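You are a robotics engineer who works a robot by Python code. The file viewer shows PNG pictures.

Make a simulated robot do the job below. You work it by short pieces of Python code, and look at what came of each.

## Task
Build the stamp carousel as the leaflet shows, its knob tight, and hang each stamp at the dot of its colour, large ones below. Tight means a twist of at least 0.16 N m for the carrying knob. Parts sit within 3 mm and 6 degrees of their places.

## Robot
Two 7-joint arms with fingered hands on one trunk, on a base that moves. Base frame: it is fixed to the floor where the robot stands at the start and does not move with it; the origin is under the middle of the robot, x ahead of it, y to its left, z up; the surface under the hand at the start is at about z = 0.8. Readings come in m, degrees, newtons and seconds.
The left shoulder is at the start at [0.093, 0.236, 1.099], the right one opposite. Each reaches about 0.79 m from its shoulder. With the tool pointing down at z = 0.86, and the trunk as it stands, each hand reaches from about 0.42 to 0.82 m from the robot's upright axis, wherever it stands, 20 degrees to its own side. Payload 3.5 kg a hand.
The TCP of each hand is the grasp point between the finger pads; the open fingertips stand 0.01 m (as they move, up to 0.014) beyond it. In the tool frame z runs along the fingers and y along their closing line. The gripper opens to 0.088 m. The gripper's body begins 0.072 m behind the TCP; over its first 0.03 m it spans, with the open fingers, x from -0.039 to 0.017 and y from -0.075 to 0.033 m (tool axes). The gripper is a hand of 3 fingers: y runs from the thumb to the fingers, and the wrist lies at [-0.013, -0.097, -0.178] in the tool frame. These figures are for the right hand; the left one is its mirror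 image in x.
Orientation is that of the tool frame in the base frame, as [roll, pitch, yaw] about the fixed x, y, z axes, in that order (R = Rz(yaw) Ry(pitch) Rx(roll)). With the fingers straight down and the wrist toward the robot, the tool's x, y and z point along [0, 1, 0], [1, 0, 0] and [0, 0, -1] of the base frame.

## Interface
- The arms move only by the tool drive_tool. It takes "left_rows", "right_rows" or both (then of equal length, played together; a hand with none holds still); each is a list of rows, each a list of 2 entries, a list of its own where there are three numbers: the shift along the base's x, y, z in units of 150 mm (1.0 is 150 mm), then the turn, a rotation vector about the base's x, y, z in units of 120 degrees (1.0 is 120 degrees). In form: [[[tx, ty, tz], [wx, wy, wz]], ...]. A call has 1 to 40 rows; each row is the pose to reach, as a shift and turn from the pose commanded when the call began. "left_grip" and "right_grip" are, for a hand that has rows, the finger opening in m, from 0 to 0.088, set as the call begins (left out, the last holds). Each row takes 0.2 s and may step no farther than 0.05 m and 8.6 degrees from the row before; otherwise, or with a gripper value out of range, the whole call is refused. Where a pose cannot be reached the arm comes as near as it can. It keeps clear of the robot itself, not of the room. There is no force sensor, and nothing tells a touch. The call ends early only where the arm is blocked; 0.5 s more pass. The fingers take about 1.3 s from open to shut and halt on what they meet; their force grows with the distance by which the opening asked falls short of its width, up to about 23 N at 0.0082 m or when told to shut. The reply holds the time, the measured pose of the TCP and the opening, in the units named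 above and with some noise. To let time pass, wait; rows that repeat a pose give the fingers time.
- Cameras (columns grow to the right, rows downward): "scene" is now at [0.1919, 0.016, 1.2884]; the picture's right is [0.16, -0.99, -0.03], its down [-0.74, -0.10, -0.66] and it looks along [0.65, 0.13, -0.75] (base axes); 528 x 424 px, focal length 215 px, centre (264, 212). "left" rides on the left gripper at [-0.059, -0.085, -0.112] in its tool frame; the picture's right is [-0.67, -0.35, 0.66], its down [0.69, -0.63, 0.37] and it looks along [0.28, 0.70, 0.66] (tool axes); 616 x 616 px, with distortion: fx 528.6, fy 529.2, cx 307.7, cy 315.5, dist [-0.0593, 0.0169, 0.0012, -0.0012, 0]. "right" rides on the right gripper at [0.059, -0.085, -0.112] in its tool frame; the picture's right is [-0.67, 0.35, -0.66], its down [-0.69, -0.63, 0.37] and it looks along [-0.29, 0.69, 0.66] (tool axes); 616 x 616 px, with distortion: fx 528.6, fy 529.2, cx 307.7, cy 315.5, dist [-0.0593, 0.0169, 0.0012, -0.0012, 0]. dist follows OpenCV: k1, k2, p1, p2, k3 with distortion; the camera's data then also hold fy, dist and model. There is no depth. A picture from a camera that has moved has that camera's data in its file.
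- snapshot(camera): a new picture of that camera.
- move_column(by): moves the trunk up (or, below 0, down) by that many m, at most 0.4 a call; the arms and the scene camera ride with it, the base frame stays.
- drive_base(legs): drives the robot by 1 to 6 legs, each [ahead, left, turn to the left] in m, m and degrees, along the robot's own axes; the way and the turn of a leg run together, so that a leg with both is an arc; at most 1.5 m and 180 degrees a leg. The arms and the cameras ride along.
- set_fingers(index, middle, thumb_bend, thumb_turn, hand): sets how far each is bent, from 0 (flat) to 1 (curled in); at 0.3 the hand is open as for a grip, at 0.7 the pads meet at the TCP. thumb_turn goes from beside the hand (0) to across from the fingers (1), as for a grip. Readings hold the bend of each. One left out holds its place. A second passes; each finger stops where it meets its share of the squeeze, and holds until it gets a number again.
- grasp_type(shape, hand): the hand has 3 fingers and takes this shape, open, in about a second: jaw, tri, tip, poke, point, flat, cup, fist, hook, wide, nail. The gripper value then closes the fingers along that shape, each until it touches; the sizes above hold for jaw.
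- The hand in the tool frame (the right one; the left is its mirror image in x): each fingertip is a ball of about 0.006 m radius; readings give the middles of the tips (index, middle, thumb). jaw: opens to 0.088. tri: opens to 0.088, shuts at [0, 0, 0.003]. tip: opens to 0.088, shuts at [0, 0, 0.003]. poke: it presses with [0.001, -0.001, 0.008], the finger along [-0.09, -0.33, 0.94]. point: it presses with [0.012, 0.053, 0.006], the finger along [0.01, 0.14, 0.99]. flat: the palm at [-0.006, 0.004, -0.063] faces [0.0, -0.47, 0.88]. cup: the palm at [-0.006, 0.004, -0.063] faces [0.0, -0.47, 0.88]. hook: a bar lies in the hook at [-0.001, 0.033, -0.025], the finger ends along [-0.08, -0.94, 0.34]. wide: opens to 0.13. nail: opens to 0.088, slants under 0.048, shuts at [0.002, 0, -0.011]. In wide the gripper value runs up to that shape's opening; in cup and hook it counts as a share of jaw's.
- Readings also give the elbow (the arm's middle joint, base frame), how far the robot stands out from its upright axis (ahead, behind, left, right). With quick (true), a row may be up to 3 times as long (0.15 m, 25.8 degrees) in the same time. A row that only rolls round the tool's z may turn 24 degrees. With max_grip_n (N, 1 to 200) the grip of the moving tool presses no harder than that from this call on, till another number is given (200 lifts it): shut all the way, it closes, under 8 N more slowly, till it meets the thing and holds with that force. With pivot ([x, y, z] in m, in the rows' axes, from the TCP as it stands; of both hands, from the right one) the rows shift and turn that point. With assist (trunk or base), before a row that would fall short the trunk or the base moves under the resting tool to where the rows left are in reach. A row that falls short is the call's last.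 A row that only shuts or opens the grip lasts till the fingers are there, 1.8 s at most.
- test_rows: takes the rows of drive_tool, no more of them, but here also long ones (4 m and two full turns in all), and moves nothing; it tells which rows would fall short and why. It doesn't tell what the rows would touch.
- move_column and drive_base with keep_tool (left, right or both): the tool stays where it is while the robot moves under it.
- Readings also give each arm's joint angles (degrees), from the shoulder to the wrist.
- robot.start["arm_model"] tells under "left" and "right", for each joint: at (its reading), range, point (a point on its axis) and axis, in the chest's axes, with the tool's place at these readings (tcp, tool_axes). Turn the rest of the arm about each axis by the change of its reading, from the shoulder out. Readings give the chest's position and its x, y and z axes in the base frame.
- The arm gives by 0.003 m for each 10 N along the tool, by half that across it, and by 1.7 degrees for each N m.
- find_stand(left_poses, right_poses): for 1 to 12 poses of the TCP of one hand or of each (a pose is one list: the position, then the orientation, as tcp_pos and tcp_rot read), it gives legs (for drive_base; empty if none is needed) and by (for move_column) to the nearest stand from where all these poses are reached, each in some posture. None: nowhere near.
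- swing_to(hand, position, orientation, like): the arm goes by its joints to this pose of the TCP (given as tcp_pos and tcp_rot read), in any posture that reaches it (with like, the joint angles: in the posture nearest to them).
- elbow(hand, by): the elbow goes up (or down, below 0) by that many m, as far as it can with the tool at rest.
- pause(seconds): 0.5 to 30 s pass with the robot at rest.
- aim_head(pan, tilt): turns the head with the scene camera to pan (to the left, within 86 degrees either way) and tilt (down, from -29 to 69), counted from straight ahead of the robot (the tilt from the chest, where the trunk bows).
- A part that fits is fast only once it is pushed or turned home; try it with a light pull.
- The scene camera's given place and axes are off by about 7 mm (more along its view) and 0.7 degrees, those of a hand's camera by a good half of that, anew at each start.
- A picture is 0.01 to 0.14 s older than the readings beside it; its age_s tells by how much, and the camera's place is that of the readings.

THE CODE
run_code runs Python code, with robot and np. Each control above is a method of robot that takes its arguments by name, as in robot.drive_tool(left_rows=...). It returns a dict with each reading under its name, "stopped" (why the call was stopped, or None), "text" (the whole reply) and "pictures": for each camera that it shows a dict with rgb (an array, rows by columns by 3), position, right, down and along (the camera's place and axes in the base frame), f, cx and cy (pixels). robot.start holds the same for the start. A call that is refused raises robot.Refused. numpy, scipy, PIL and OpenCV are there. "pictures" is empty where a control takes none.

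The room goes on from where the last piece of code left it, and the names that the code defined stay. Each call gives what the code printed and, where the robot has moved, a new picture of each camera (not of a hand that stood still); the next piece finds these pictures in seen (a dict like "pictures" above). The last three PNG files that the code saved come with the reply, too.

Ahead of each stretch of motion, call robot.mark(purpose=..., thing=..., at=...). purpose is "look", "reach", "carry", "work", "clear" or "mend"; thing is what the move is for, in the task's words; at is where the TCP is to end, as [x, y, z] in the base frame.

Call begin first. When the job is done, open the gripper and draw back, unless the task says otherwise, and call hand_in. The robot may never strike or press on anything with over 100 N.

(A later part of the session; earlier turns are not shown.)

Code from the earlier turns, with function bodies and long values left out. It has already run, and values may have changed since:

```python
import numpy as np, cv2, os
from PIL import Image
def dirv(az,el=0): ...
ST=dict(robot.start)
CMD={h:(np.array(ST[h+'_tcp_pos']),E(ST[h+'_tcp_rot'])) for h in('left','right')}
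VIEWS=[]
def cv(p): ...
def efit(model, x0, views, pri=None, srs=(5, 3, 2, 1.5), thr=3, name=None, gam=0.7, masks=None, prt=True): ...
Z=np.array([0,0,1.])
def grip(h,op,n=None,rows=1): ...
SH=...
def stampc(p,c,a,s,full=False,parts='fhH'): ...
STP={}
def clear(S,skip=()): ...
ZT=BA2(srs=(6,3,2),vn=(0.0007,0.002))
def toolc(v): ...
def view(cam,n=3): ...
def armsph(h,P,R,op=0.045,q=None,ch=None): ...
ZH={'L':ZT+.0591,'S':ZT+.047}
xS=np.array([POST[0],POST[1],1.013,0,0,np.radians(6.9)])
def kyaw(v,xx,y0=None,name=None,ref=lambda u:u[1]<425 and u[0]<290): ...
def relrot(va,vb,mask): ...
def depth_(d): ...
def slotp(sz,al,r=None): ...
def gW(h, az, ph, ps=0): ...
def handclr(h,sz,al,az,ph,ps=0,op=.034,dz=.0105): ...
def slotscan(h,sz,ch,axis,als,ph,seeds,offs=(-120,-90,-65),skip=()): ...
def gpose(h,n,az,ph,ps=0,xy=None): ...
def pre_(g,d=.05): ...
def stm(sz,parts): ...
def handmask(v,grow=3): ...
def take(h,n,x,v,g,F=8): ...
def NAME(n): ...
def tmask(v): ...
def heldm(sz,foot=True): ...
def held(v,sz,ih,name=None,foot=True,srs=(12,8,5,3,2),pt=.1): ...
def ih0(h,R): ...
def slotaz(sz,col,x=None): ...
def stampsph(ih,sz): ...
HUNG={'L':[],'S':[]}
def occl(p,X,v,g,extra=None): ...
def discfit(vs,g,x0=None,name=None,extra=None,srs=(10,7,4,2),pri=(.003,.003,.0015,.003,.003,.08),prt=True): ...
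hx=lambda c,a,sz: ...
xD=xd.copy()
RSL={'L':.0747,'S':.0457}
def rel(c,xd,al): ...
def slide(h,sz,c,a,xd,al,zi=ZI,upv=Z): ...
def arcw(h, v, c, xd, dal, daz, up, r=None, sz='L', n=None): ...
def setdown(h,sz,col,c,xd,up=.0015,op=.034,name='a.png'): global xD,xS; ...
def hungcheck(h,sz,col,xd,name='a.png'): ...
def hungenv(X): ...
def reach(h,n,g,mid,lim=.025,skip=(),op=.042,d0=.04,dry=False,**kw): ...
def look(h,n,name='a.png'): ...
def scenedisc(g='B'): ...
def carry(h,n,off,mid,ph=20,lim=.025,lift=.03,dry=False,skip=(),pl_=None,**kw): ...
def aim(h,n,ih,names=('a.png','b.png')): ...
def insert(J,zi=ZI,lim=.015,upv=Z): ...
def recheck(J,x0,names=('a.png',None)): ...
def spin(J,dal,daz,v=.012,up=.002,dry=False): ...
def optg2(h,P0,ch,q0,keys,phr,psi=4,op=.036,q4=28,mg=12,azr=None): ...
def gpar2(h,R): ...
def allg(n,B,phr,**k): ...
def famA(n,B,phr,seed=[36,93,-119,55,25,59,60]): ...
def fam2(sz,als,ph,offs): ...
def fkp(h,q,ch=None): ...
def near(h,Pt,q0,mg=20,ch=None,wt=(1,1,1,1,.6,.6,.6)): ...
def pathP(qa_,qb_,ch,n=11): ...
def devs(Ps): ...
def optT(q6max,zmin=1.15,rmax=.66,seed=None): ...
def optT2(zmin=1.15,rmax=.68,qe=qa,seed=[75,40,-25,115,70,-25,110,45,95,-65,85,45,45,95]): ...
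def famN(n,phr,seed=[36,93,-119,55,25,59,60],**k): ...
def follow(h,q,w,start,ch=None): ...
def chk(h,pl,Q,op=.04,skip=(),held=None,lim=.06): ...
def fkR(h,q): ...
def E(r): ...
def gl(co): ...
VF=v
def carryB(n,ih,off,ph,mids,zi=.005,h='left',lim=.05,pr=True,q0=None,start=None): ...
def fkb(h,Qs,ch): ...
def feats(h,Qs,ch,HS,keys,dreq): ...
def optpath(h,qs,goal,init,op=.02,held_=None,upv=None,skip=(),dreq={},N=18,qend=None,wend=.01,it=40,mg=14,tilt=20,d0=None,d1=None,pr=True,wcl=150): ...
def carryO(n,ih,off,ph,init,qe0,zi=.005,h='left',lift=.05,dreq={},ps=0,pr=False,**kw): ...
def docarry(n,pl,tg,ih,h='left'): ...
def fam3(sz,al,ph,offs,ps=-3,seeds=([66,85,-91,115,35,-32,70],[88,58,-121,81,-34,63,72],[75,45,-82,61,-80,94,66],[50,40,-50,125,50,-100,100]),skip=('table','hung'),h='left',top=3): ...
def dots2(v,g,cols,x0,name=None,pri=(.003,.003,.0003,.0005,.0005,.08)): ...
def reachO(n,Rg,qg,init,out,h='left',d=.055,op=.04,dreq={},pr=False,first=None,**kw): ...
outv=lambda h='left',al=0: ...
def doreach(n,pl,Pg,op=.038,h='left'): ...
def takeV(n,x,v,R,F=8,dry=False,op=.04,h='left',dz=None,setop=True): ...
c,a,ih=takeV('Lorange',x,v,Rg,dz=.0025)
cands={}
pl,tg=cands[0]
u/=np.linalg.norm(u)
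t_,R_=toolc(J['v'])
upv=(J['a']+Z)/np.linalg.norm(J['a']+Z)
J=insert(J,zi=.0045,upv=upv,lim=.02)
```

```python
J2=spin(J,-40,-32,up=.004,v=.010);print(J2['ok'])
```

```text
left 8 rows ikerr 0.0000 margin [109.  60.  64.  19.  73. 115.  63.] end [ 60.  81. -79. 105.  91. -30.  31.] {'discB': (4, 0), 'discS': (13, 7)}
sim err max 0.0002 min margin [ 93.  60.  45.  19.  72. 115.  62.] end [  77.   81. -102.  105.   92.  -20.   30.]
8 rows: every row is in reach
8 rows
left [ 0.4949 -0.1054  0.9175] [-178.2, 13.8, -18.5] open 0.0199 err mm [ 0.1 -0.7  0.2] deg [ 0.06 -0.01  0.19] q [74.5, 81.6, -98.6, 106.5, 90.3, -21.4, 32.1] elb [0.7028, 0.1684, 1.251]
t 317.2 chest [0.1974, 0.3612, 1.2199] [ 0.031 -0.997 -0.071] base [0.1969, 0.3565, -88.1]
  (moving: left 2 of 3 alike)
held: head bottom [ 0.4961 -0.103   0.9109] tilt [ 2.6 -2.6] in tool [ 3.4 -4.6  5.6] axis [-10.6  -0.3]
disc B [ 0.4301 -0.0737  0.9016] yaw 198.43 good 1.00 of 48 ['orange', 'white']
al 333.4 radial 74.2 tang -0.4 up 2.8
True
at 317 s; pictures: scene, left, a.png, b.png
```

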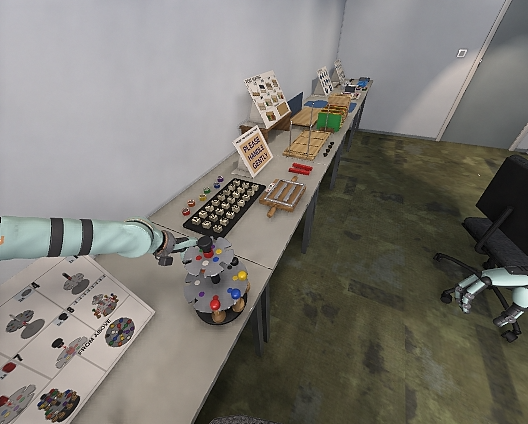

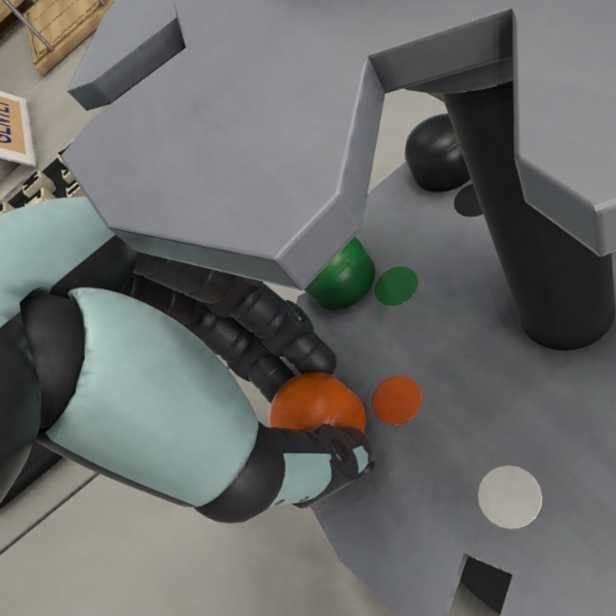

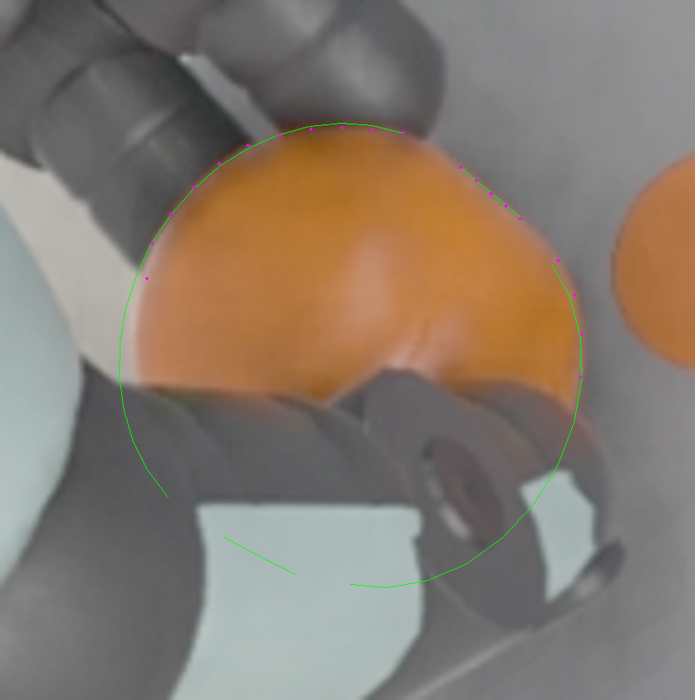

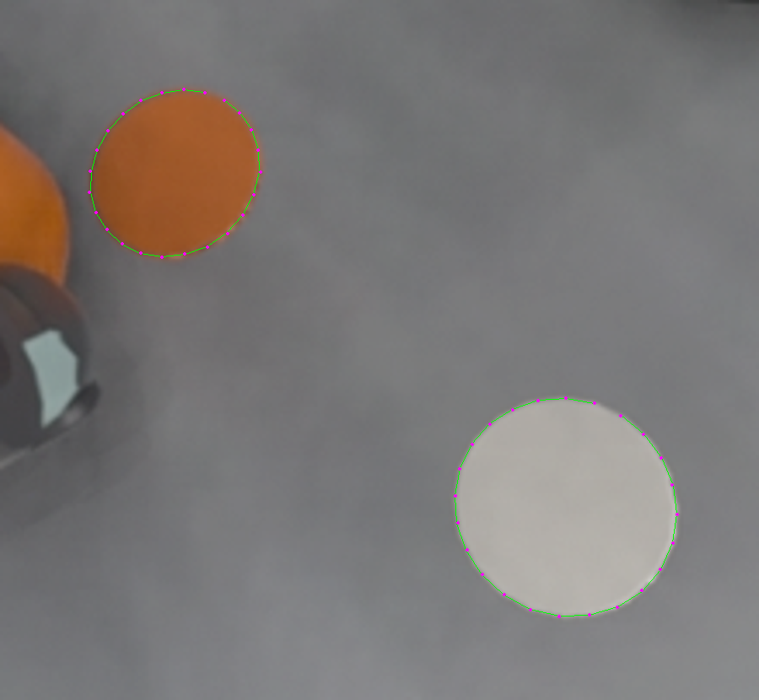

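```python
J=J2;xD[5]=J['xd'][5]
def release(J,cols,op=.033,h='left'):
    n=J['n'];sz=n[0];g='B' if sz=='L' else 'S';col=n[1:]
    robot.mark(purpose='clear',thing=NAME(n),at=[float(a) for a in CMD[h][0]+dirv(J['al'])*.022+Z*.028])
    grip(h,op)
    if col not in HUNG[sz]: HUNG[sz].append(col)
    v=view(h);xd=dots2(v,g,cols,J['xd']);al=slotaz(sz,col,xd);c0=xd[:3]+dirv(al)*RSL[sz];(xD if sz=='L' else xS)[5]=xd[5]
    x=efit(lambda x,k,p:stampc(p,np.array(x[:3])-Z*SH[sz][6],Z,SH[sz],False,'H'),c0,[cv(v)],pri=[.003,.003,.0003],srs=(10,7,4,2),name='a.png',gam=.5,masks=[tmask(v)],prt=False);rel(x,xd,al);return v
v=release(J,['orange','white'])
for phr in((12,20),(16,22),(-25,-20)):
    r=famN('Lwhite',phr);print(round(r[0]*1e3),r[1].round(0),gpar2('left',r[2]).round(0),r[3])
```

```text
t 318.4 opening 0.0317 [[-0.0054, 0.0225, 0.0025], [0.0085, 0.0218, 0.0029], [0.0001, -0.0231, 0.0034]] None
  (moving: left 2 of 3 alike)
fit [ 0.4302 -0.0734  0.9015 -0.      0.      3.4577] sd [0.04 0.11 0.18 0.5  0.5  1.62] n 48 med 0.17 inl 1.00
al 333.1 radial 73.7 tang -0.3 up 0.0
26 [  64.   80. -132.   45.   17.   51.   90.] [-82.  12.  -4.] leaf
24 [  63.   81. -133.   46.   21.   50.   95.] [-75.  16.  -4.] leaf
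26 [  64.   80. -133.   45.   14.   64.   16.] [-143.  -20.   -4.] leaf
at 318 s; pictures: scene, left, a.png
```

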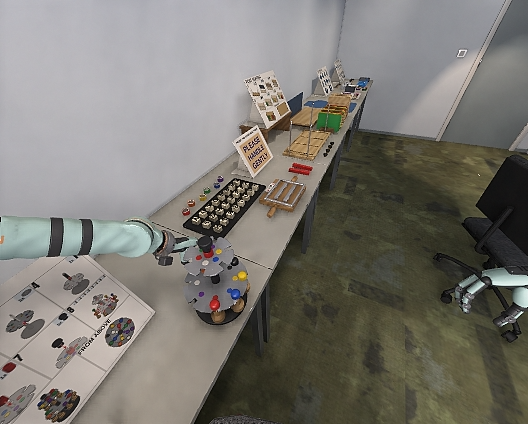

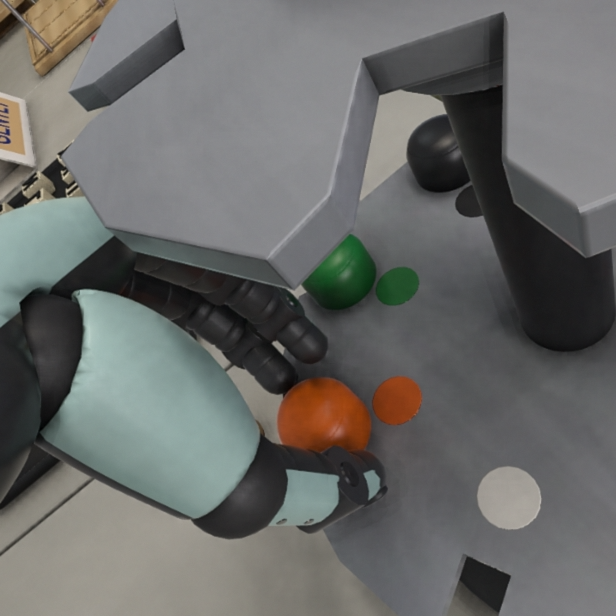

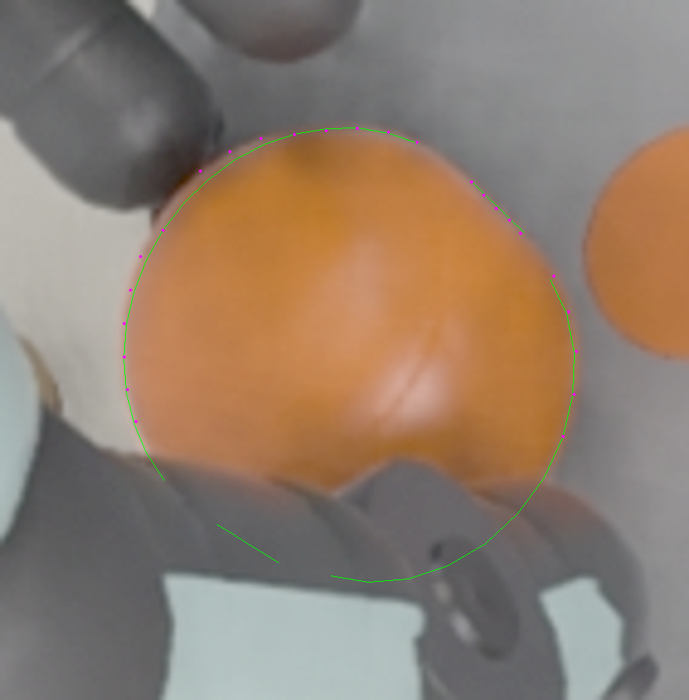

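```python
for n,xy in(('Lwhite',(327,71)),):
    pass
# refine the remaining far stamps with the close picture taken at the orange stamp
vo=[v_ for v_ in VIEWS if v_['cam']=='left' and abs(v_['st']['t']-307.7)<.3][-1]
for n in('Lwhite','Sred','Syellow'):
    x=efit(stm(n[0],'fH'),[*STP[n][:2],ZH[n[0]]+.002],[cv(vo),cv(VF)],pri=[.004,.004,.002],srs=(10,6,4,3,2),masks=[tmask(vo),tmask(VF)],prt=False);print(n,((x[:2]-STP[n][:2])*1e3).round(1),round((x[2]-ZH[n[0]])*1e3,1));STP[n]=np.array([x[0],x[1],ZT])
r=famN('Lwhite',(14,20));Rg=r[2];qg=r[1];print(round(r[0]*1e3),r[1].round(0),gpar2('left',r[2]).round(0),r[3])
cands={}
for k_,init in enumerate(([[72,90,-100,100,60,-12,65],[70,100,-105,85,20,15,100],[68,105,-120,65,5,45,100]],[[72,90,-100,100,90,-5,35],[70,100,-105,85,60,15,60],[68,105,-120,65,25,45,85]],[[72,100,-100,110,60,-30,70],[70,110,-110,100,35,-5,105],[68,105,-125,70,20,35,100]])):
    print('---',k_);cands[k_]=reachO('Lwhite',Rg,qg,init,outv('left',333),pr=True)
```

```text
Lwhite [0.4 2. ] 0.2
Sred [0.4 0.6] -0.3
Syellow [0.6 3.1] 2.4
26 [  64.   81. -133.   45.   19.   50.   92.] [-79.  14.  -4.] leaf
--- 0
cost 19.55 null 0.01 logman -9.6 len 0.64 t 1s
[ 75.  84. -96. 104. 107. -25.  18.] [ 0.516 -0.112  0.945] [-109.   14.   -2.]
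[ 81.  98. -96. 111.  84. -24.  42.] [ 0.582 -0.119  1.022] [-97.   8.   8.]
[ 80. 112. -93. 117.  61. -23.  64.] [ 0.657 -0.104  1.085] [-86.   4.  19.]
[ 85. 122. -98. 116.  39. -19.  83.] [ 0.732 -0.081  1.132] [-76.   4.  29.]
[  95.  127. -110.  108.   26.   -6.   88.] [ 0.797 -0.061  1.152] [-70.   9.  35.]
[ 100.  126. -118.   96.   23.   11.   85.] [ 0.838 -0.05   1.145] [-68.  17.  36.]
[  96.  121. -122.   84.   20.   30.   86.] [ 0.861 -0.043  1.123] [-69.  22.  32.]
[  90.  113. -125.   72.   12.   45.   92.] [ 0.872 -0.035  1.093] [-72.  25.  24.]
[  86.  104. -129.   61.    4.   54.   98.] [ 0.876 -0.028  1.041] [-76.  23.  11.]
[  74.   89. -133.   54.    6.   48.  100.] [ 0.872 -0.025  0.925] [-79.  14.  -4.]
20 rows, margin [ 73.  20.  20.  27.  63. 111.  69.] end [  72.   90. -127.   54.    1.   48.  103.] {'wall': (35, 16), 'leaf': (23, 19), 'Lwhite': (39, 19), 'discB': (10, 0), 'discS': (16, 0), 'hung': (7, 0)}
err 0.0002 want [  77.   88. -139.   54.   10.   49.   98.]
  with centring: 20 rows, margin [ 71.  20.  23.  27.  63. 111.  67.] end [  69.   91. -123.   54.   -2.   47.  105.] {'leaf': (23, 19), 'discB': (10, 0), 'discS': (16, 0), 'hung': (7, 0)}
  down: 4 rows, margin [100.  58.  20.  44. 154. 115.  70.] end [  59.   82. -122.   46.   10.   49.   96.] {'leaf': (24, 0), 'strut': (32, 3)}
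--- 1
cost 19.38 null 0.02 logman -9.6 len 0.64 t 1s
[ 75.  84. -96. 104. 107. -25.  18.] [ 0.516 -0.112  0.945] [-109.   14.   -2.]
[ 77.  89. -95. 108.  79. -21.  40.] [ 0.54  -0.134  0.977] [-105.    7.    7.]
[ 70.  89. -86. 104.  58. -15.  52.] [ 0.565 -0.175  1.004] [-104.    3.   18.]
[ 67.  88. -82.  95.  51.  -2.  50.] [ 0.599 -0.212  1.032] [-105.    2.   28.]
[ 77.  91. -96.  89.  45.  11.  53.] [ 0.645 -0.219  1.068] [-103.    4.   33.]
[  87.   96. -110.   83.   32.   22.   68.] [ 0.704 -0.196  1.089] [-98.   9.  33.]
[  92.  100. -119.   76.   17.   35.   82.] [ 0.768 -0.15   1.092] [-91.  15.  28.]
[  92.  103. -125.   67.    4.   48.   93.] [ 0.824 -0.095  1.079] [-86.  20.  20.]
[  88.  101. -131.   59.   -2.   56.   99.] [ 0.863 -0.044  1.037] [-81.  21.   9.]
[  74.   89. -133.   54.    6.   48.  100.] [ 0.872 -0.025  0.925] [-79.  14.  -4.]
20 rows, margin [ 72.  45.   7.  37.  64. 109.  75.] end [  78.   88. -140.   54.   11.   49.   97.] {'wall': (36, 16), 'leaf': (23, 19), 'Lwhite': (39, 19), 'discB': (10, 0), 'discS': (16, 0), 'hung': (7, 0)}
err 0.0002 want [  77.   88. -139.   54.   10.   49.   98.]
  with centring: 20 rows, margin [ 75.  45.  19.  37.  64. 110.  68.] end [  70.   90. -125.   54.   -0.   47.  104.] {'leaf': (23, 19), 'discB': (10, 0), 'discS': (16, 0), 'hung': (7, 0)}
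  down: 4 rows, margin [ 94.  60.   8.  44. 144. 114.  76.] end [  64.   80. -134.   46.   20.   50.   91.] {'leaf': (24, 0), 'strut': (31, 3)}
--- 2
cost 19.33 null 0.01 logman -9.6 len 0.63 t 1s
[ 75.  84. -96. 104. 107. -25.  18.] [ 0.516 -0.112  0.945] [-109.   14.   -2.]
[ 80.  95. -96. 109.  90. -24.  37.] [ 0.568 -0.122  1.005] [-99.  10.   5.]
[ 80. 105. -94. 113.  72. -24.  56.] [ 0.629 -0.12   1.057] [-89.   7.  13.]
[ 80. 113. -93. 114.  53. -23.  75.] [ 0.691 -0.109  1.1  ] [-79.   5.  22.]
[ 84. 120. -98. 113.  34. -19.  92.] [ 0.752 -0.089  1.132] [-70.   7.  29.]
[  93.  126. -109.  107.   20.   -9.  100.] [ 0.806 -0.063  1.143] [-65.  12.  33.]
[  98.  126. -118.   96.   16.    9.   97.] [ 0.843 -0.046  1.129] [-64.  19.  32.]
[  94.  118. -123.   80.   11.   32.   96.] [ 0.866 -0.036  1.098] [-68.  23.  25.]
[  87.  106. -128.   64.    4.   49.   99.] [ 0.876 -0.028  1.044] [-74.  23.  12.]
[  74.   89. -133.   54.    6.   48.  100.] [ 0.872 -0.025  0.925] [-79.  14.  -4.]
20 rows, margin [ 75.  21.  19.  30.  63. 113.  69.] end [  72.   90. -128.   54.    2.   48.  103.] {'wall': (36, 16), 'leaf': (23, 19), 'Lwhite': (39, 19), 'discB': (10, 0), 'discS': (16, 0), 'hung': (7, 0)}
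err 0.0002 want [  77.   88. -139.   54.   10.   49.   98.]
  with centring: 20 rows, margin [ 72.  21.  22.  30.  63. 113.  67.] end [  70.   90. -124.   54.   -1.   47.  104.] {'leaf': (23, 19), 'discB': (10, 0), 'discS': (16, 0), 'hung': (7, 0)}
  down: 4 rows, margin [100.  58.  20.  44. 153. 115.  71.] end [  60.   82. -123.   46.   11.   49.   96.] {'leaf': (24, 0), 'strut': (32, 3)}
at 318 s; pictures: none, as the robot has not moved
```

```python
pl,Pg=cands[1];x,v=doreach('Lwhite',pl,Pg,op=None)
print({k:round(d*1e3) for k,d in clear(armsph('left',*CMD['left'],.034,ST['left_joint angles'])).items() if d<.06})
```

```text
20 rows: every row is in reach
20 rows
left [ 0.8718 -0.0258  0.9249] [-175.9, 14.1, 12.0] open 0.0322 err mm [ 0.6 -0.9 -0. ] deg [-0.04  0.09 -0.05] q [71.6, 91.6, -125.4, 55.8, -1.1, 46.8, 104.1] elb [0.7237, 0.225, 1.2554]
t 323.6 chest [0.1988, 0.362, 1.2182] [ 0.031 -0.997 -0.072] base [0.1969, 0.3565, -88.1]
  (moving: left 1 of 4 alike)
fit [ 0.8711 -0.0221  0.8604] sd [0.13 0.22 0.59] n 48 med 0.47 inl 0.60
moved [-0.7  2.5] dz 1.9
{'wall': 42, 'leaf': 23, 'strut': 51, 'Lwhite': 38}
at 324 s; pictures: scene, left, a.png
```

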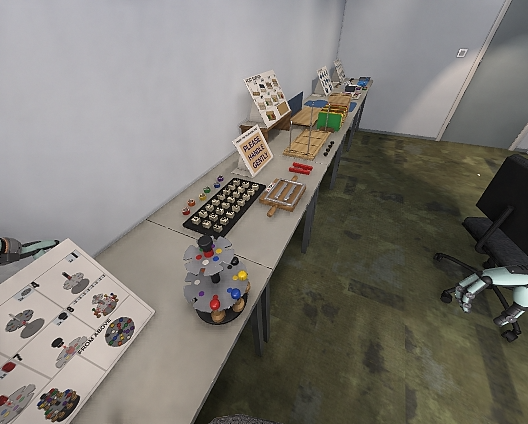

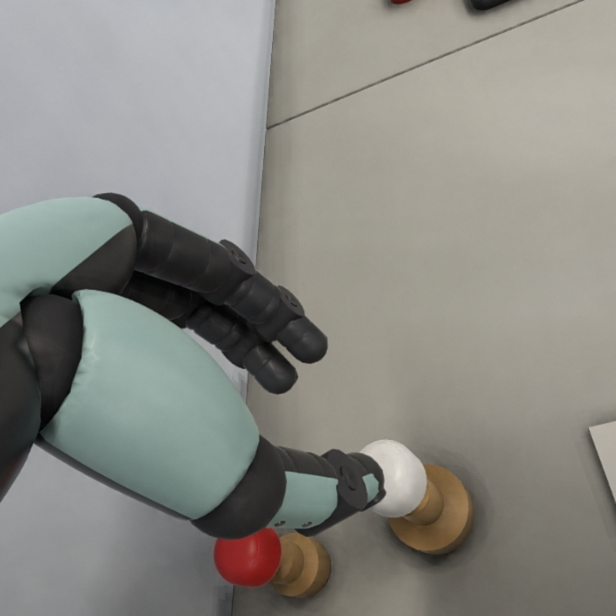

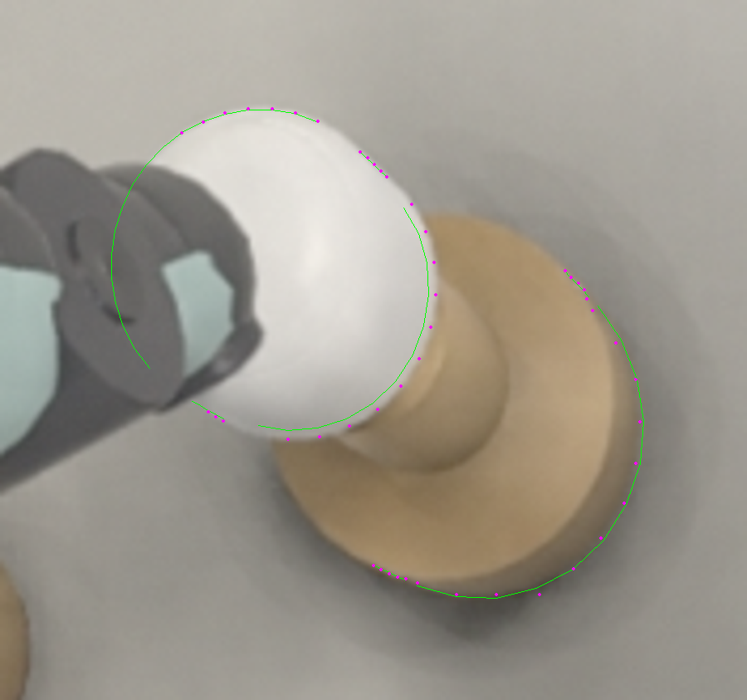

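```python
c,a,ih=takeV('Lwhite',x+[-.0003,.0003,0],v,Rg,dz=.0008)
def bothdiscs():
    s,xx=scenedisc('B');cs=None
    for dy in(0,):
        x0=xS.copy();x0[5]=xD[5]+DYAW;xx,g=discfit([s],'S',x0,srs=(6,4,3,2),pri=(.002,.002,.0003,.003,.003,.2))
        if g>.7: xS[5]=xx[5]
DYAW=np.radians(193.15-237.74);bothdiscs()
cands={}
for k_,(off,init,qe0) in enumerate(((-90,[[86,103,-130,62,0,55,100],[87,100,-110,83,5,25,105],[60,95,-80,105,15,-5,105]],[58,88,-85,125,44,-45,112]),(-95,[[86,103,-130,62,0,55,100],[87,100,-110,83,25,25,85],[65,92,-85,105,40,-10,85]],[58,88,-85,125,44,-45,106]))):
    print('---',k_);cands[k_]=carryO('Lwhite',ih,off,14,init,qe0,dreq={'leaf':.06},pr=True)
```

```text
5 rows, margin [102.  57.  24.  46. 159. 117.  69.] end [  57.   85. -115.   48.    4.   47.   99.] {'wall': (41, 1), 'leaf': (25, 0), 'strut': (34, 4), 'Sred': (39, 4), 'Lpurple': (60, 4)}
5 rows: every row is in reach
5 rows
left [ 0.8724 -0.019   0.8705] [-175.9, 14.1, 12.0] open 0.0389 err mm [0.3 0.2 0.3] deg [-0.04  0.09 -0.05] q [59.2, 85.2, -119.7, 49.4, 8.3, 47.1, 96.4] elb [0.7208, 0.2134, 1.2171]
t 324.9 chest [0.1989, 0.362, 1.2182] [ 0.031 -0.997 -0.072] base [0.1969, 0.3565, -88.1]
t 326.2 opening 0.0187 [[-0.0054, 0.0144, 0.0036], [0.0086, 0.0147, 0.0027], [-0.0001, -0.0169, 0.0033]] None
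held: head bottom [ 0.8718 -0.019   0.8599] tilt [-0.2 -0.4] in tool [ 3.7 -0.5 11.2] axis [-14.5  -3.6]
disc B [ 0.4303 -0.0726  0.901 ] yaw 198.00 good 0.97 of 112 ['yellow', 'black', 'white', 'purple', 'red', 'blue']
disc S [ 0.4302 -0.0734  1.0129] yaw 153.70 good 0.99 of 96 ['blue', 'yellow', 'red', 'white']
--- 0
cost 5.32 null 0.02 logman -9.5 len 0.61 t 2s
[  70.   91. -124.   55.   -0.   47.  103.] [ 0.872 -0.019  0.92 ] [-79.  14.  -4.]
[  86.  101. -125.   59.  -15.   57.  112.] [ 0.863 -0.035  1.032] [-79.  22.   2.]
[  93.  102. -122.   64.  -17.   54.  116.] [ 0.825 -0.075  1.072] [-82.  24.   7.]
[  95.  101. -120.   72.  -15.   45.  118.] [ 0.772 -0.118  1.08 ] [-85.  25.  12.]
[  96.   98. -118.   82.  -11.   32.  120.] [ 0.711 -0.15   1.072] [-88.  23.  15.]
[  95.   96. -117.   92.   -6.   16.  123.] [ 0.654 -0.166  1.054] [-89.  22.  17.]
[  92.   95. -116.  102.   -1.   -0.  127.] [ 0.617 -0.155  1.023] [-86.  20.  16.]
[  92.   96. -120.  111.    5.  -16.  130.] [ 0.599 -0.122  0.984] [-81.  18.  13.]
[  95.   95. -127.  120.   17.  -28.  129.] [ 0.58  -0.081  0.952] [-76.  16.   6.]
[ 100.   91. -133.  127.   33.  -38.  128.] [ 0.543 -0.038  0.934] [-72.  15.  -4.]
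19 rows, margin [ 67.  45.   9.  18. 137. 108.  34.] end [ 100.   86. -136.  126.   27.  -39.  138.] {'wall': (36, 3), 'leaf': (27, 1), 'base': (27, 18), 'strut': (38, 0), 'Sred': (34, 0), 'discB': (13, 18), 'hung': (39, 18)}
err 0.0002 tilt 21.0
  with centring: 19 rows, margin [ 65.  44.   7.  18. 136. 108.  30.] end [  98.   87. -134.  126.   28.  -39.  136.] {'discB': (13, 18)}
  slide: 6 rows, margin [ 70.  61.  11.  17. 134. 120.  30.] end [  99.   80. -133.  127.   30.  -44.  142.] {'discB': (4, 4), 'discS': (18, 5), 'hung': (13, 5)}
--- 1
cost 5.36 null 0.02 logman -9.5 len 0.61 t 1s
[  70.   91. -124.   55.   -0.   47.  103.] [ 0.872 -0.019  0.92 ] [-79.  14.  -4.]
[  86.  101. -125.   59.  -15.   58.  111.] [ 0.862 -0.036  1.033] [-80.  21.   2.]
[  93.  102. -122.   64.  -17.   54.  115.] [ 0.822 -0.078  1.073] [-83.  24.   8.]
[  95.  101. -119.   73.  -15.   45.  116.] [ 0.764 -0.12   1.081] [-88.  23.  12.]
[  95.   98. -117.   83.  -10.   32.  117.] [ 0.7   -0.15   1.071] [-91.  22.  15.]
[  94.   96. -115.   93.   -5.   17.  118.] [ 0.642 -0.163  1.051] [-93.  20.  17.]
[  89.   95. -113.  103.    0.    1.  120.] [ 0.607 -0.15   1.017] [-90.  19.  17.]
[  87.   96. -116.  111.    6.  -13.  124.] [ 0.592 -0.118  0.979] [-85.  17.  13.]
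[  91.   95. -123.  119.   17.  -25.  122.] [ 0.578 -0.078  0.948] [-80.  15.   6.]
[  98.   93. -130.  126.   35.  -33.  119.] [ 0.543 -0.038  0.934] [-77.  15.  -4.]
19 rows, margin [ 70.  45.  12.  19. 136. 108.  43.] end [  98.   88. -133.  125.   27.  -34.  129.] {'wall': (36, 3), 'leaf': (27, 1), 'base': (27, 18), 'strut': (38, 0), 'Sred': (34, 0), 'discB': (12, 18), 'hung': (39, 18)}
err 0.0002 tilt 21.0
  with centring: 19 rows, margin [ 66.  44.   7.  19. 137. 107.  36.] end [  98.   88. -134.  125.   27.  -34.  130.] {'discB': (12, 18)}
  slide: 6 rows, margin [ 73.  60.  14.  19. 134. 125.  38.] end [  97.   82. -130.  125.   30.  -39.  134.] {'discB': (4, 4), 'discS': (18, 5), 'hung': (12, 5)}
at 326 s; pictures: scene, left, a.png
```

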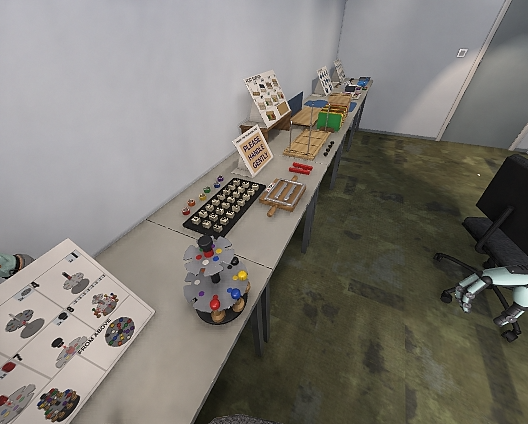

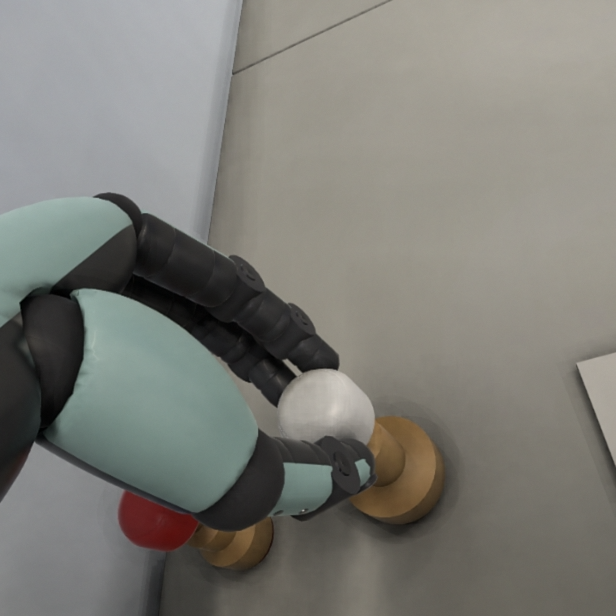

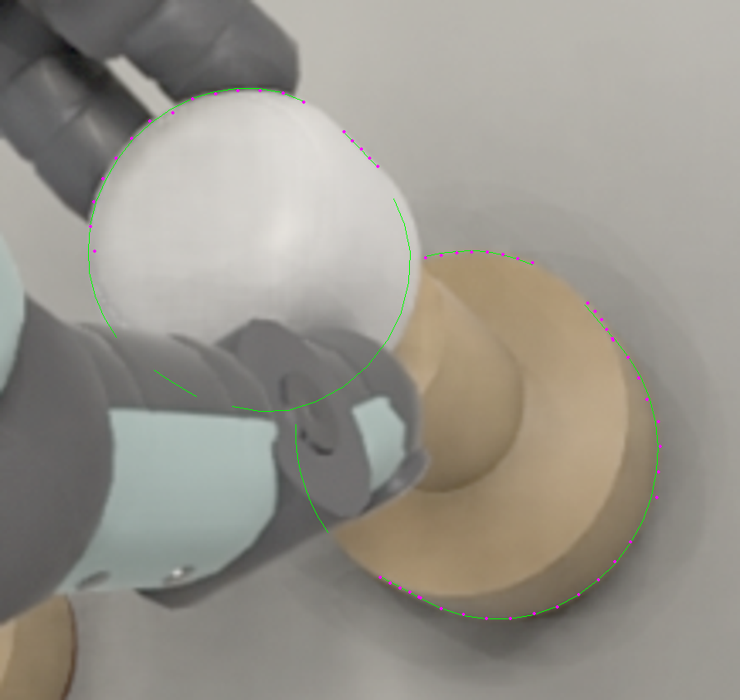

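```python
pl,tg=cands[1];J=docarry('Lwhite',pl,tg,ih)
```

```text
19 rows: every row is in reach
19 rows
left [ 0.5344 -0.0415  0.9186] [-176.0, 14.4, 13.9] open 0.0172 err mm [ 0.7 -0.4  0.9] deg [ 0.32 -0.06 -0.09] q [89.2, 90.7, -122.8, 125.4, 32.8, -35.5, 121.4] elb [0.7107, 0.205, 1.2933]
t 331.2 chest [0.1977, 0.3618, 1.2208] [ 0.031 -0.997 -0.07 ] base [0.1969, 0.3565, -88.1]
held: head bottom [ 0.534  -0.0441  0.9059] tilt [ 5.9 -1. ] in tool [ 4.   1.9 12. ] axis [-8.9 -1.5]
disc B [ 0.431  -0.0727  0.9009] yaw 198.08 good 1.00 of 77 ['green', 'orange', 'white', 'purple']
al 378.1 radial 106.8 tang -4.8 up 4.9
at 331 s; pictures: scene, left, a.png, b.png
```

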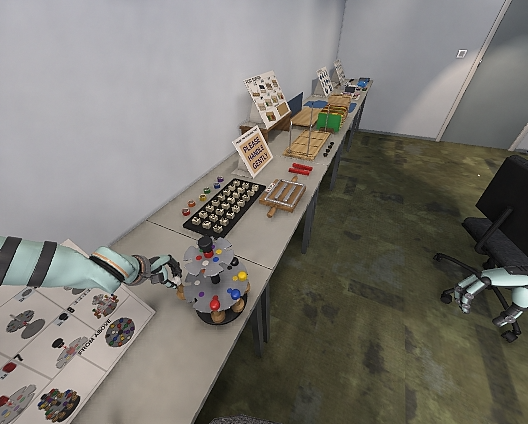

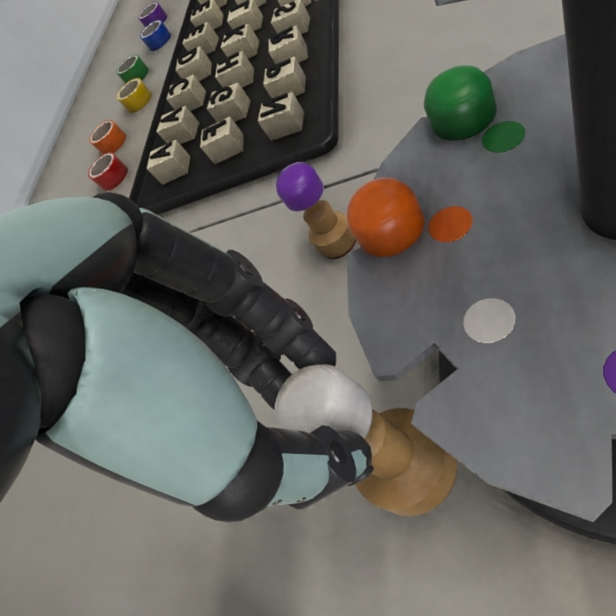

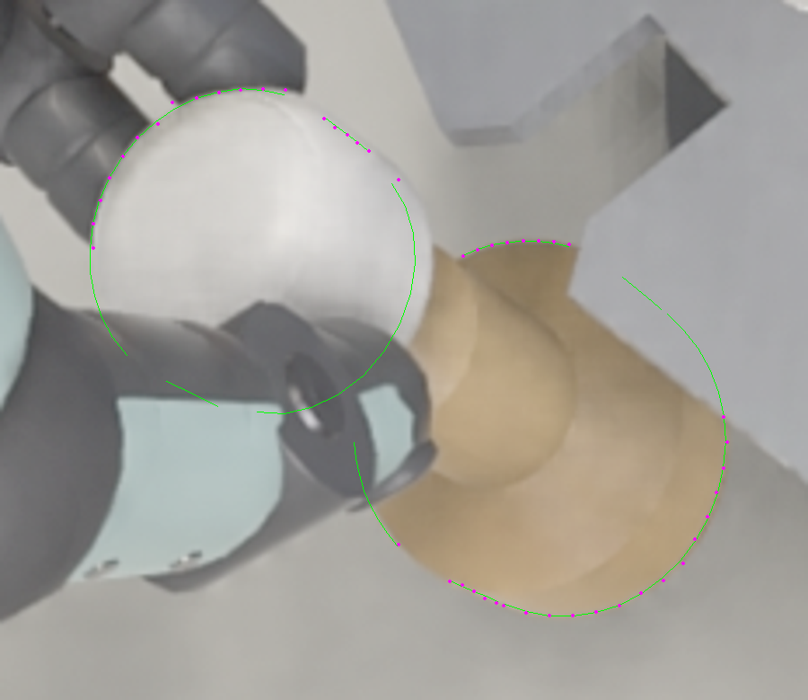

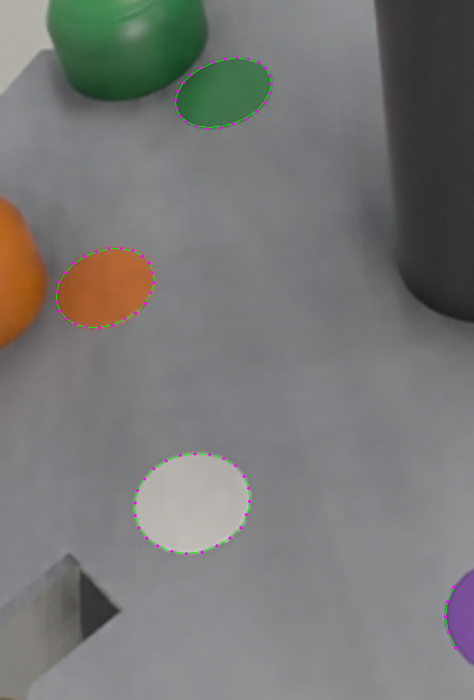

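```python
def fixdepth(J,y=0.0003):
    t_,R_=toolc(J['v']);u=J['c']-cv(J['v'])['position'];u/=np.linalg.norm(u);ul=R_.inv().apply(u);k=np.clip((y-J['ih'][0][1])/ul[1],-.003,.003)
    J['c']=J['c']+u*k;J['ih']=(R_.inv().apply(J['c']-t_),J['ih'][1]);rel(J['c'],J['xd'],J['al'])
fixdepth(J)
upv=(J['a']*2+Z)/np.linalg.norm(J['a']*2+Z)
J=insert(J,zi=.004,upv=upv,lim=.02);print(J['ok'])
for phr in((-25,-20),(-30,-24),(12,20)):
    r=famN('Lpurple',phr);print(round(r[0]*1e3),r[1].round(0),gpar2('left',r[2]).round(0),r[3])
fam3('L',63,-22,[70,85,100,115],seeds=([66,85,-91,115,35,-32,70],[88,58,-121,81,-34,63,0],[75,45,-82,61,-80,94,-30],[60,70,-110,90,0,70,-30]))
```

```text
al 378.1 radial 106.4 tang -3.3 up 7.4
left 6 rows ikerr 0.0001 margin [ 92.  56.  38.  17. 118. 111.  55.] end [ 55.  87. -81. 127.  46. -53. 112.] {'discS': (17, 5)}
6 rows: every row is in reach
6 rows
left [ 0.5031 -0.0469  0.9155] [-177.0, 12.5, 13.7] open 0.0172 err mm [0.8 0.9 1.2] deg [ 0.16 -0.17 -0.04] q [87.7, 84.8, -119.6, 127.4, 34.3, -45.5, 128.3] elb [0.6996, 0.1747, 1.287]
t 332.6 chest [0.1975, 0.3619, 1.2208] [ 0.031 -0.997 -0.07 ] base [0.1969, 0.3565, -88.1]
  (moving: left 2 of 3 alike)
held: head bottom [ 0.4995 -0.0471  0.9077] tilt [ 3.9 -0.6] in tool [ 1.  -3.1  6.8] axis [-8.9 -1.5]
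disc B [ 0.4304 -0.0739  0.9012] yaw 197.89 good 1.00 of 84 ['green', 'orange', 'white', 'purple']
al 377.9 radial 74.8 tang 1.8 up 2.4
True
35 [  57.   86. -134.   46.   29.   55.   24.] [-120.  -20.   -4.] Sred
33 [  59.   87. -135.   51.   35.   51.   17.] [-121.  -24.   -4.] leaf
20 [  62.   94. -128.   67.   69.    8.   88.] [-34.  12.   0.] leaf
  al 63 az 133 hand 4: [90, 78, -119, 107, -46, 53, 21](94) [48, 78, -63, 107, -79, 74, 35](91)
  al 63 az 148 hand 10: [87, 82, -117, 113, -45, 41, 37](105) [48, 83, -67, 113, -74, 57, 52](96) [16, 58, -16, 111, -114, 97, 49](51)
  al 63 az 163 hand 10: [11, 61, -15, 117, -113, 83, 70](51) [89, 85, -122, 118, -43, 25, 53](114)
  al 63 az 178 hand 4: [8, 65, -17, 123, -116, 68, 93](52) [93, 85, -128, 124, -57, 9, 87](120) [46, 89, -70, 125, -92, 31, 105](102)
at 333 s; pictures: scene, left, a.png
```

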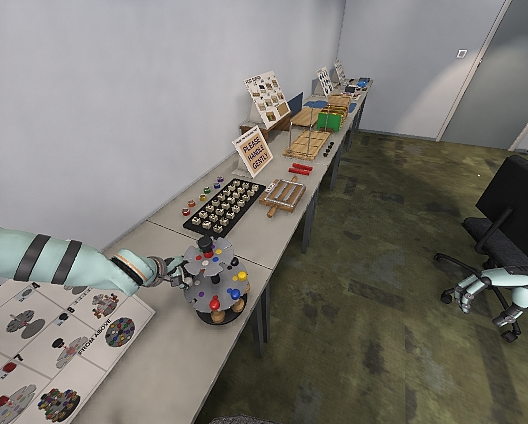

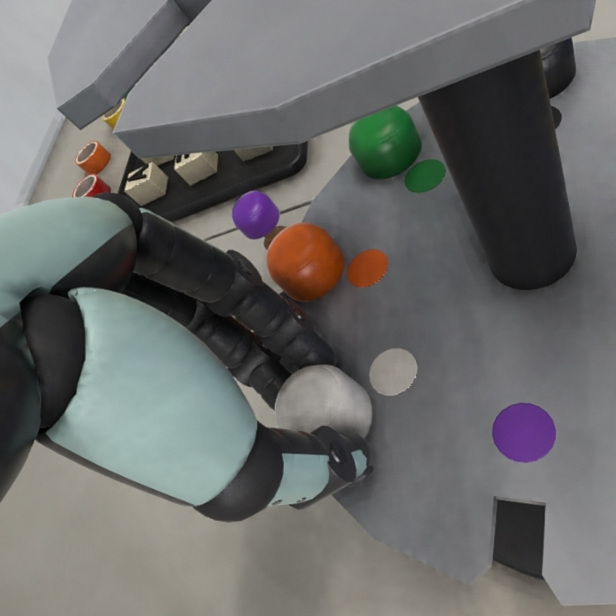

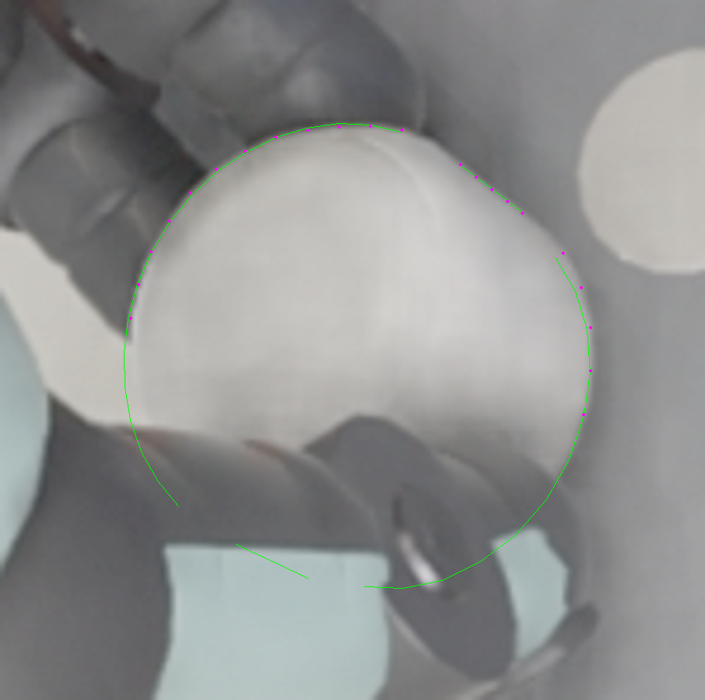

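```python
v=release(J,['green','orange','white','purple'])
x=efit(stm('L','H'),[*STP['Lpurple'][:2],ZH['L']+.001],[cv(VF)],pri=[.004,.004,.0002],srs=(6,4,3,2),prt=False);print(x,STP['Lpurple']);STP['Lpurple']=np.array([.9424,.0450,ZT])
r=famN('Lpurple',(-26,-23));Rg=r[2];qg=r[1];print(round(r[0]*1e3),r[1].round(0),gpar2('left',r[2]).round(0),r[3])
cands={}
for k_,init in enumerate(([[88,92,-120,115,30,-20,110],[85,100,-115,90,20,20,70],[75,105,-125,68,15,50,35]],[[88,100,-120,120,30,-30,110],[80,115,-115,100,35,5,60],[70,112,-125,75,25,45,30]])):
    print('---',k_);cands[k_]=reachO('Lpurple',Rg,qg,init,outv('left',18),pr=True)
```

```text
t 334.1 opening 0.034 [[-0.0039, 0.0224, 0.0034], [0.0094, 0.0249, 0.0035], [0.0001, -0.0235, 0.0024]] None
fit [ 0.4307 -0.074   0.9009 -0.0001  0.0002  3.4293] sd [0.03 0.08 0.12 0.5  0.63 0.79] n 96 med 0.18 inl 0.97
al 376.5 radial 73.3 tang 2.5 up 1.8
[0.9422 0.0439 0.8595] [0.9424 0.0429 0.7994]
34 [  59.   87. -135.   51.   35.   51.   19.] [-120.  -23.   -4.] leaf
--- 0
cost 2.79 null 0.01 logman -9.5 len 0.65 t 1s
[  93.   91. -122.  128.   39.  -41.  119.] [ 0.524 -0.043  0.942] [-77.  13.  -3.]
[  93.   96. -122.  125.   29.  -29.  110.] [ 0.544 -0.064  0.961] [-86.  13.   5.]
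[  94.   95. -121.  113.   22.  -13.  100.] [ 0.581 -0.115  0.99 ] [-93.  10.  13.]
[  99.   95. -124.  100.   15.    4.   92.] [ 0.633 -0.154  1.03 ] [-100.    5.   19.]
[ 102.   98. -126.   88.    6.   21.   86.] [ 0.702 -0.157  1.067] [-106.    1.   23.]
[ 101.  102. -127.   77.   -1.   37.   78.] [ 0.777 -0.129  1.081] [-110.   -4.   22.]
[  96.  104. -128.   68.   -3.   48.   66.] [ 0.845 -0.08   1.067] [-113.  -10.   18.]
[  88.  104. -131.   62.    1.   52.   52.] [ 0.898 -0.023  1.03 ] [-115.  -15.   12.]
[  79.  103. -133.   60.    9.   52.   39.] [0.93  0.027 0.98 ] [-117.  -20.    4.]
[  69.   97. -133.   59.   18.   46.   29.] [0.94  0.046 0.924] [-120.  -23.   -4.]
20 rows, margin [ 63.  43.   8.  16. 127. 111.  45.] end [  73.   96. -138.   59.   21.   47.   27.] {'wall': (37, 16), 'Lpurple': (38, 19), 'discB': (6, 0), 'discS': (19, 0), 'hung': (3, 0)}
err 0.0001 want [  74.   96. -141.   59.   22.   48.   26.]
  with centring: 20 rows, margin [ 59.  43.   9.  16. 126. 112.  46.] end [  64.   98. -125.   59.   14.   46.   32.] {'discB': (6, 0), 'discS': (19, 0), 'hung': (3, 0)}
  down: 4 rows, margin [100.  52.  10.  49. 131. 114. 146.] end [  58.   88. -133.   51.   33.   50.   19.] {'leaf': (33, 3), 'Sred': (23, 3)}
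--- 1
cost 10.43 null 0.04 logman -9.8 len 0.72 t 2s
[  93.   91. -122.  128.   39.  -41.  119.] [ 0.524 -0.043  0.942] [-77.  13.  -3.]
[  87.  107. -117.  130.    1.  -31.  120.] [ 0.58  -0.054  0.996] [-91.   4.  19.]
[  87.  117. -116.  127.  -41.  -27.  133.] [ 0.641 -0.069  1.066] [-110.  -18.   34.]
[  90.  125. -113.  120.  -80.  -24.  150.] [ 0.705 -0.068  1.133] [-132.  -47.   34.]
[  82.  132. -101.  114. -106.  -18.  158.] [ 0.777 -0.043  1.176] [-137.  -62.   19.]
[  78.  132.  -90.  112. -118.   12.  151.] [ 0.836 -0.023  1.186] [-124.  -62.    1.]
[ 70. 128. -85. 103. -99.  24. 132.] [ 0.878 -0.008  1.151] [-116.  -53.   -8.]
[  78.  122. -100.   89.  -64.   28.   96.] [0.915 0.014 1.09 ] [-117.  -41.   -8.]
[  86.  114. -124.   74.  -23.   35.   59.] [0.936 0.038 1.015] [-119.  -31.   -6.]
[  67.   98. -129.   59.   16.   46.   30.] [0.94  0.046 0.924] [-120.  -23.   -4.]
27 rows, margin [ 78.  14.  19.  13.  47. 118.  14.] end [  66.   98. -128.   59.   15.   46.   31.] {'Lpurple': (38, 26), 'discB': (6, 0), 'discS': (19, 0), 'hung': (3, 0)}
err 0.0002 want [  74.   96. -141.   59.   22.   48.   26.]
  with centring: 27 rows, margin [ 81.  14.  14.  13.  52. 118.  17.] end [  67.   98. -129.   59.   16.   46.   31.] {'discB': (6, 0), 'discS': (19, 0), 'hung': (3, 0)}
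  down: 4 rows, margin [106.  50.  20.  49. 136. 116. 143.] end [  54.   89. -124.   51.   28.   48.   22.] {'leaf': (33, 3), 'strut': (40, 3), 'Sred': (23, 3)}
at 334 s; pictures: scene, left, a.png
```

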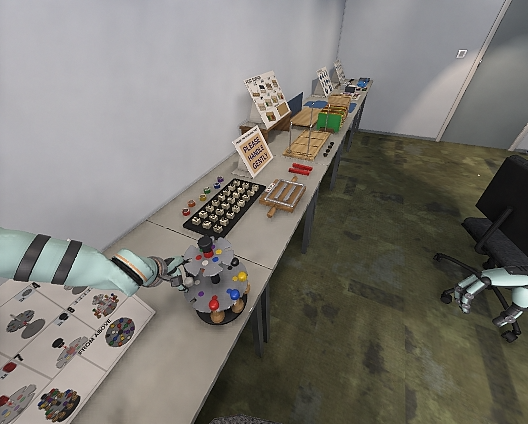

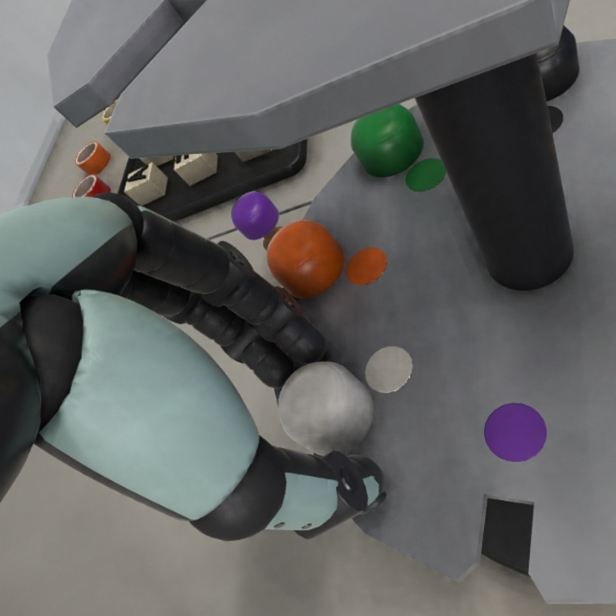

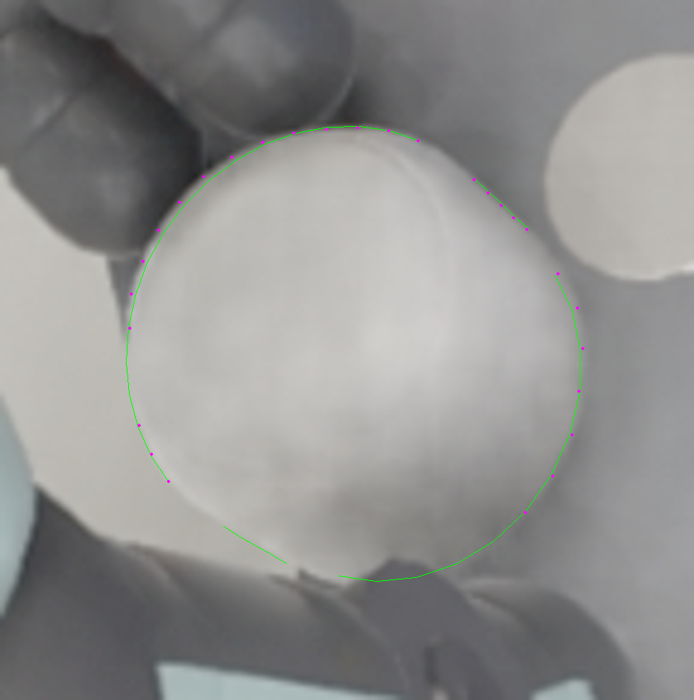

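```python
pl,Pg=cands[0];x,v=doreach('Lpurple',pl,Pg,op=None)
print({k:round(d*1e3) for k,d in clear(armsph('left',*CMD['left'],.034,ST['left_joint angles'])).items() if d<.06})
DYAW=np.radians(153.7-198.0);bothdiscs()
s=view('scene',4);Image.fromarray(s['rgb'][225:335,165:275]).resize((880,880),Image.LANCZOS).save('b.png')
```

```text
20 rows: every row is in reach
20 rows
left [0.9402 0.0469 0.9243] [-175.6, -22.8, -31.3] open 0.0336 err mm [0.1 0.8 0.5] deg [0.15 0.15 0.06] q [63.6, 99.3, -123.5, 60.2, 12.4, 45.0, 32.5] elb [0.7334, 0.2693, 1.2706]
t 339.2 chest [0.1991, 0.3628, 1.2214] [ 0.031 -0.997 -0.069] base [0.1969, 0.3565, -88.1]
  (moving: left 3 of 4 alike)
fit [0.9398 0.0457 0.8615] sd [0.11 0.25 0.3 ] n 61 med 0.28 inl 0.66
moved [-2.6  0.7] dz 3.1
{'wall': 41, 'strut': 57, 'Lpurple': 37}
disc B [ 0.4302 -0.0724  0.901 ] yaw 196.84 good 0.99 of 114 ['yellow', 'black', 'white', 'purple', 'red', 'blue']
disc S [ 0.43   -0.0731  1.0129] yaw 152.45 good 1.00 of 96 ['blue', 'yellow', 'red', 'white']
at 339 s; pictures: scene, left, a.png, b.png
```

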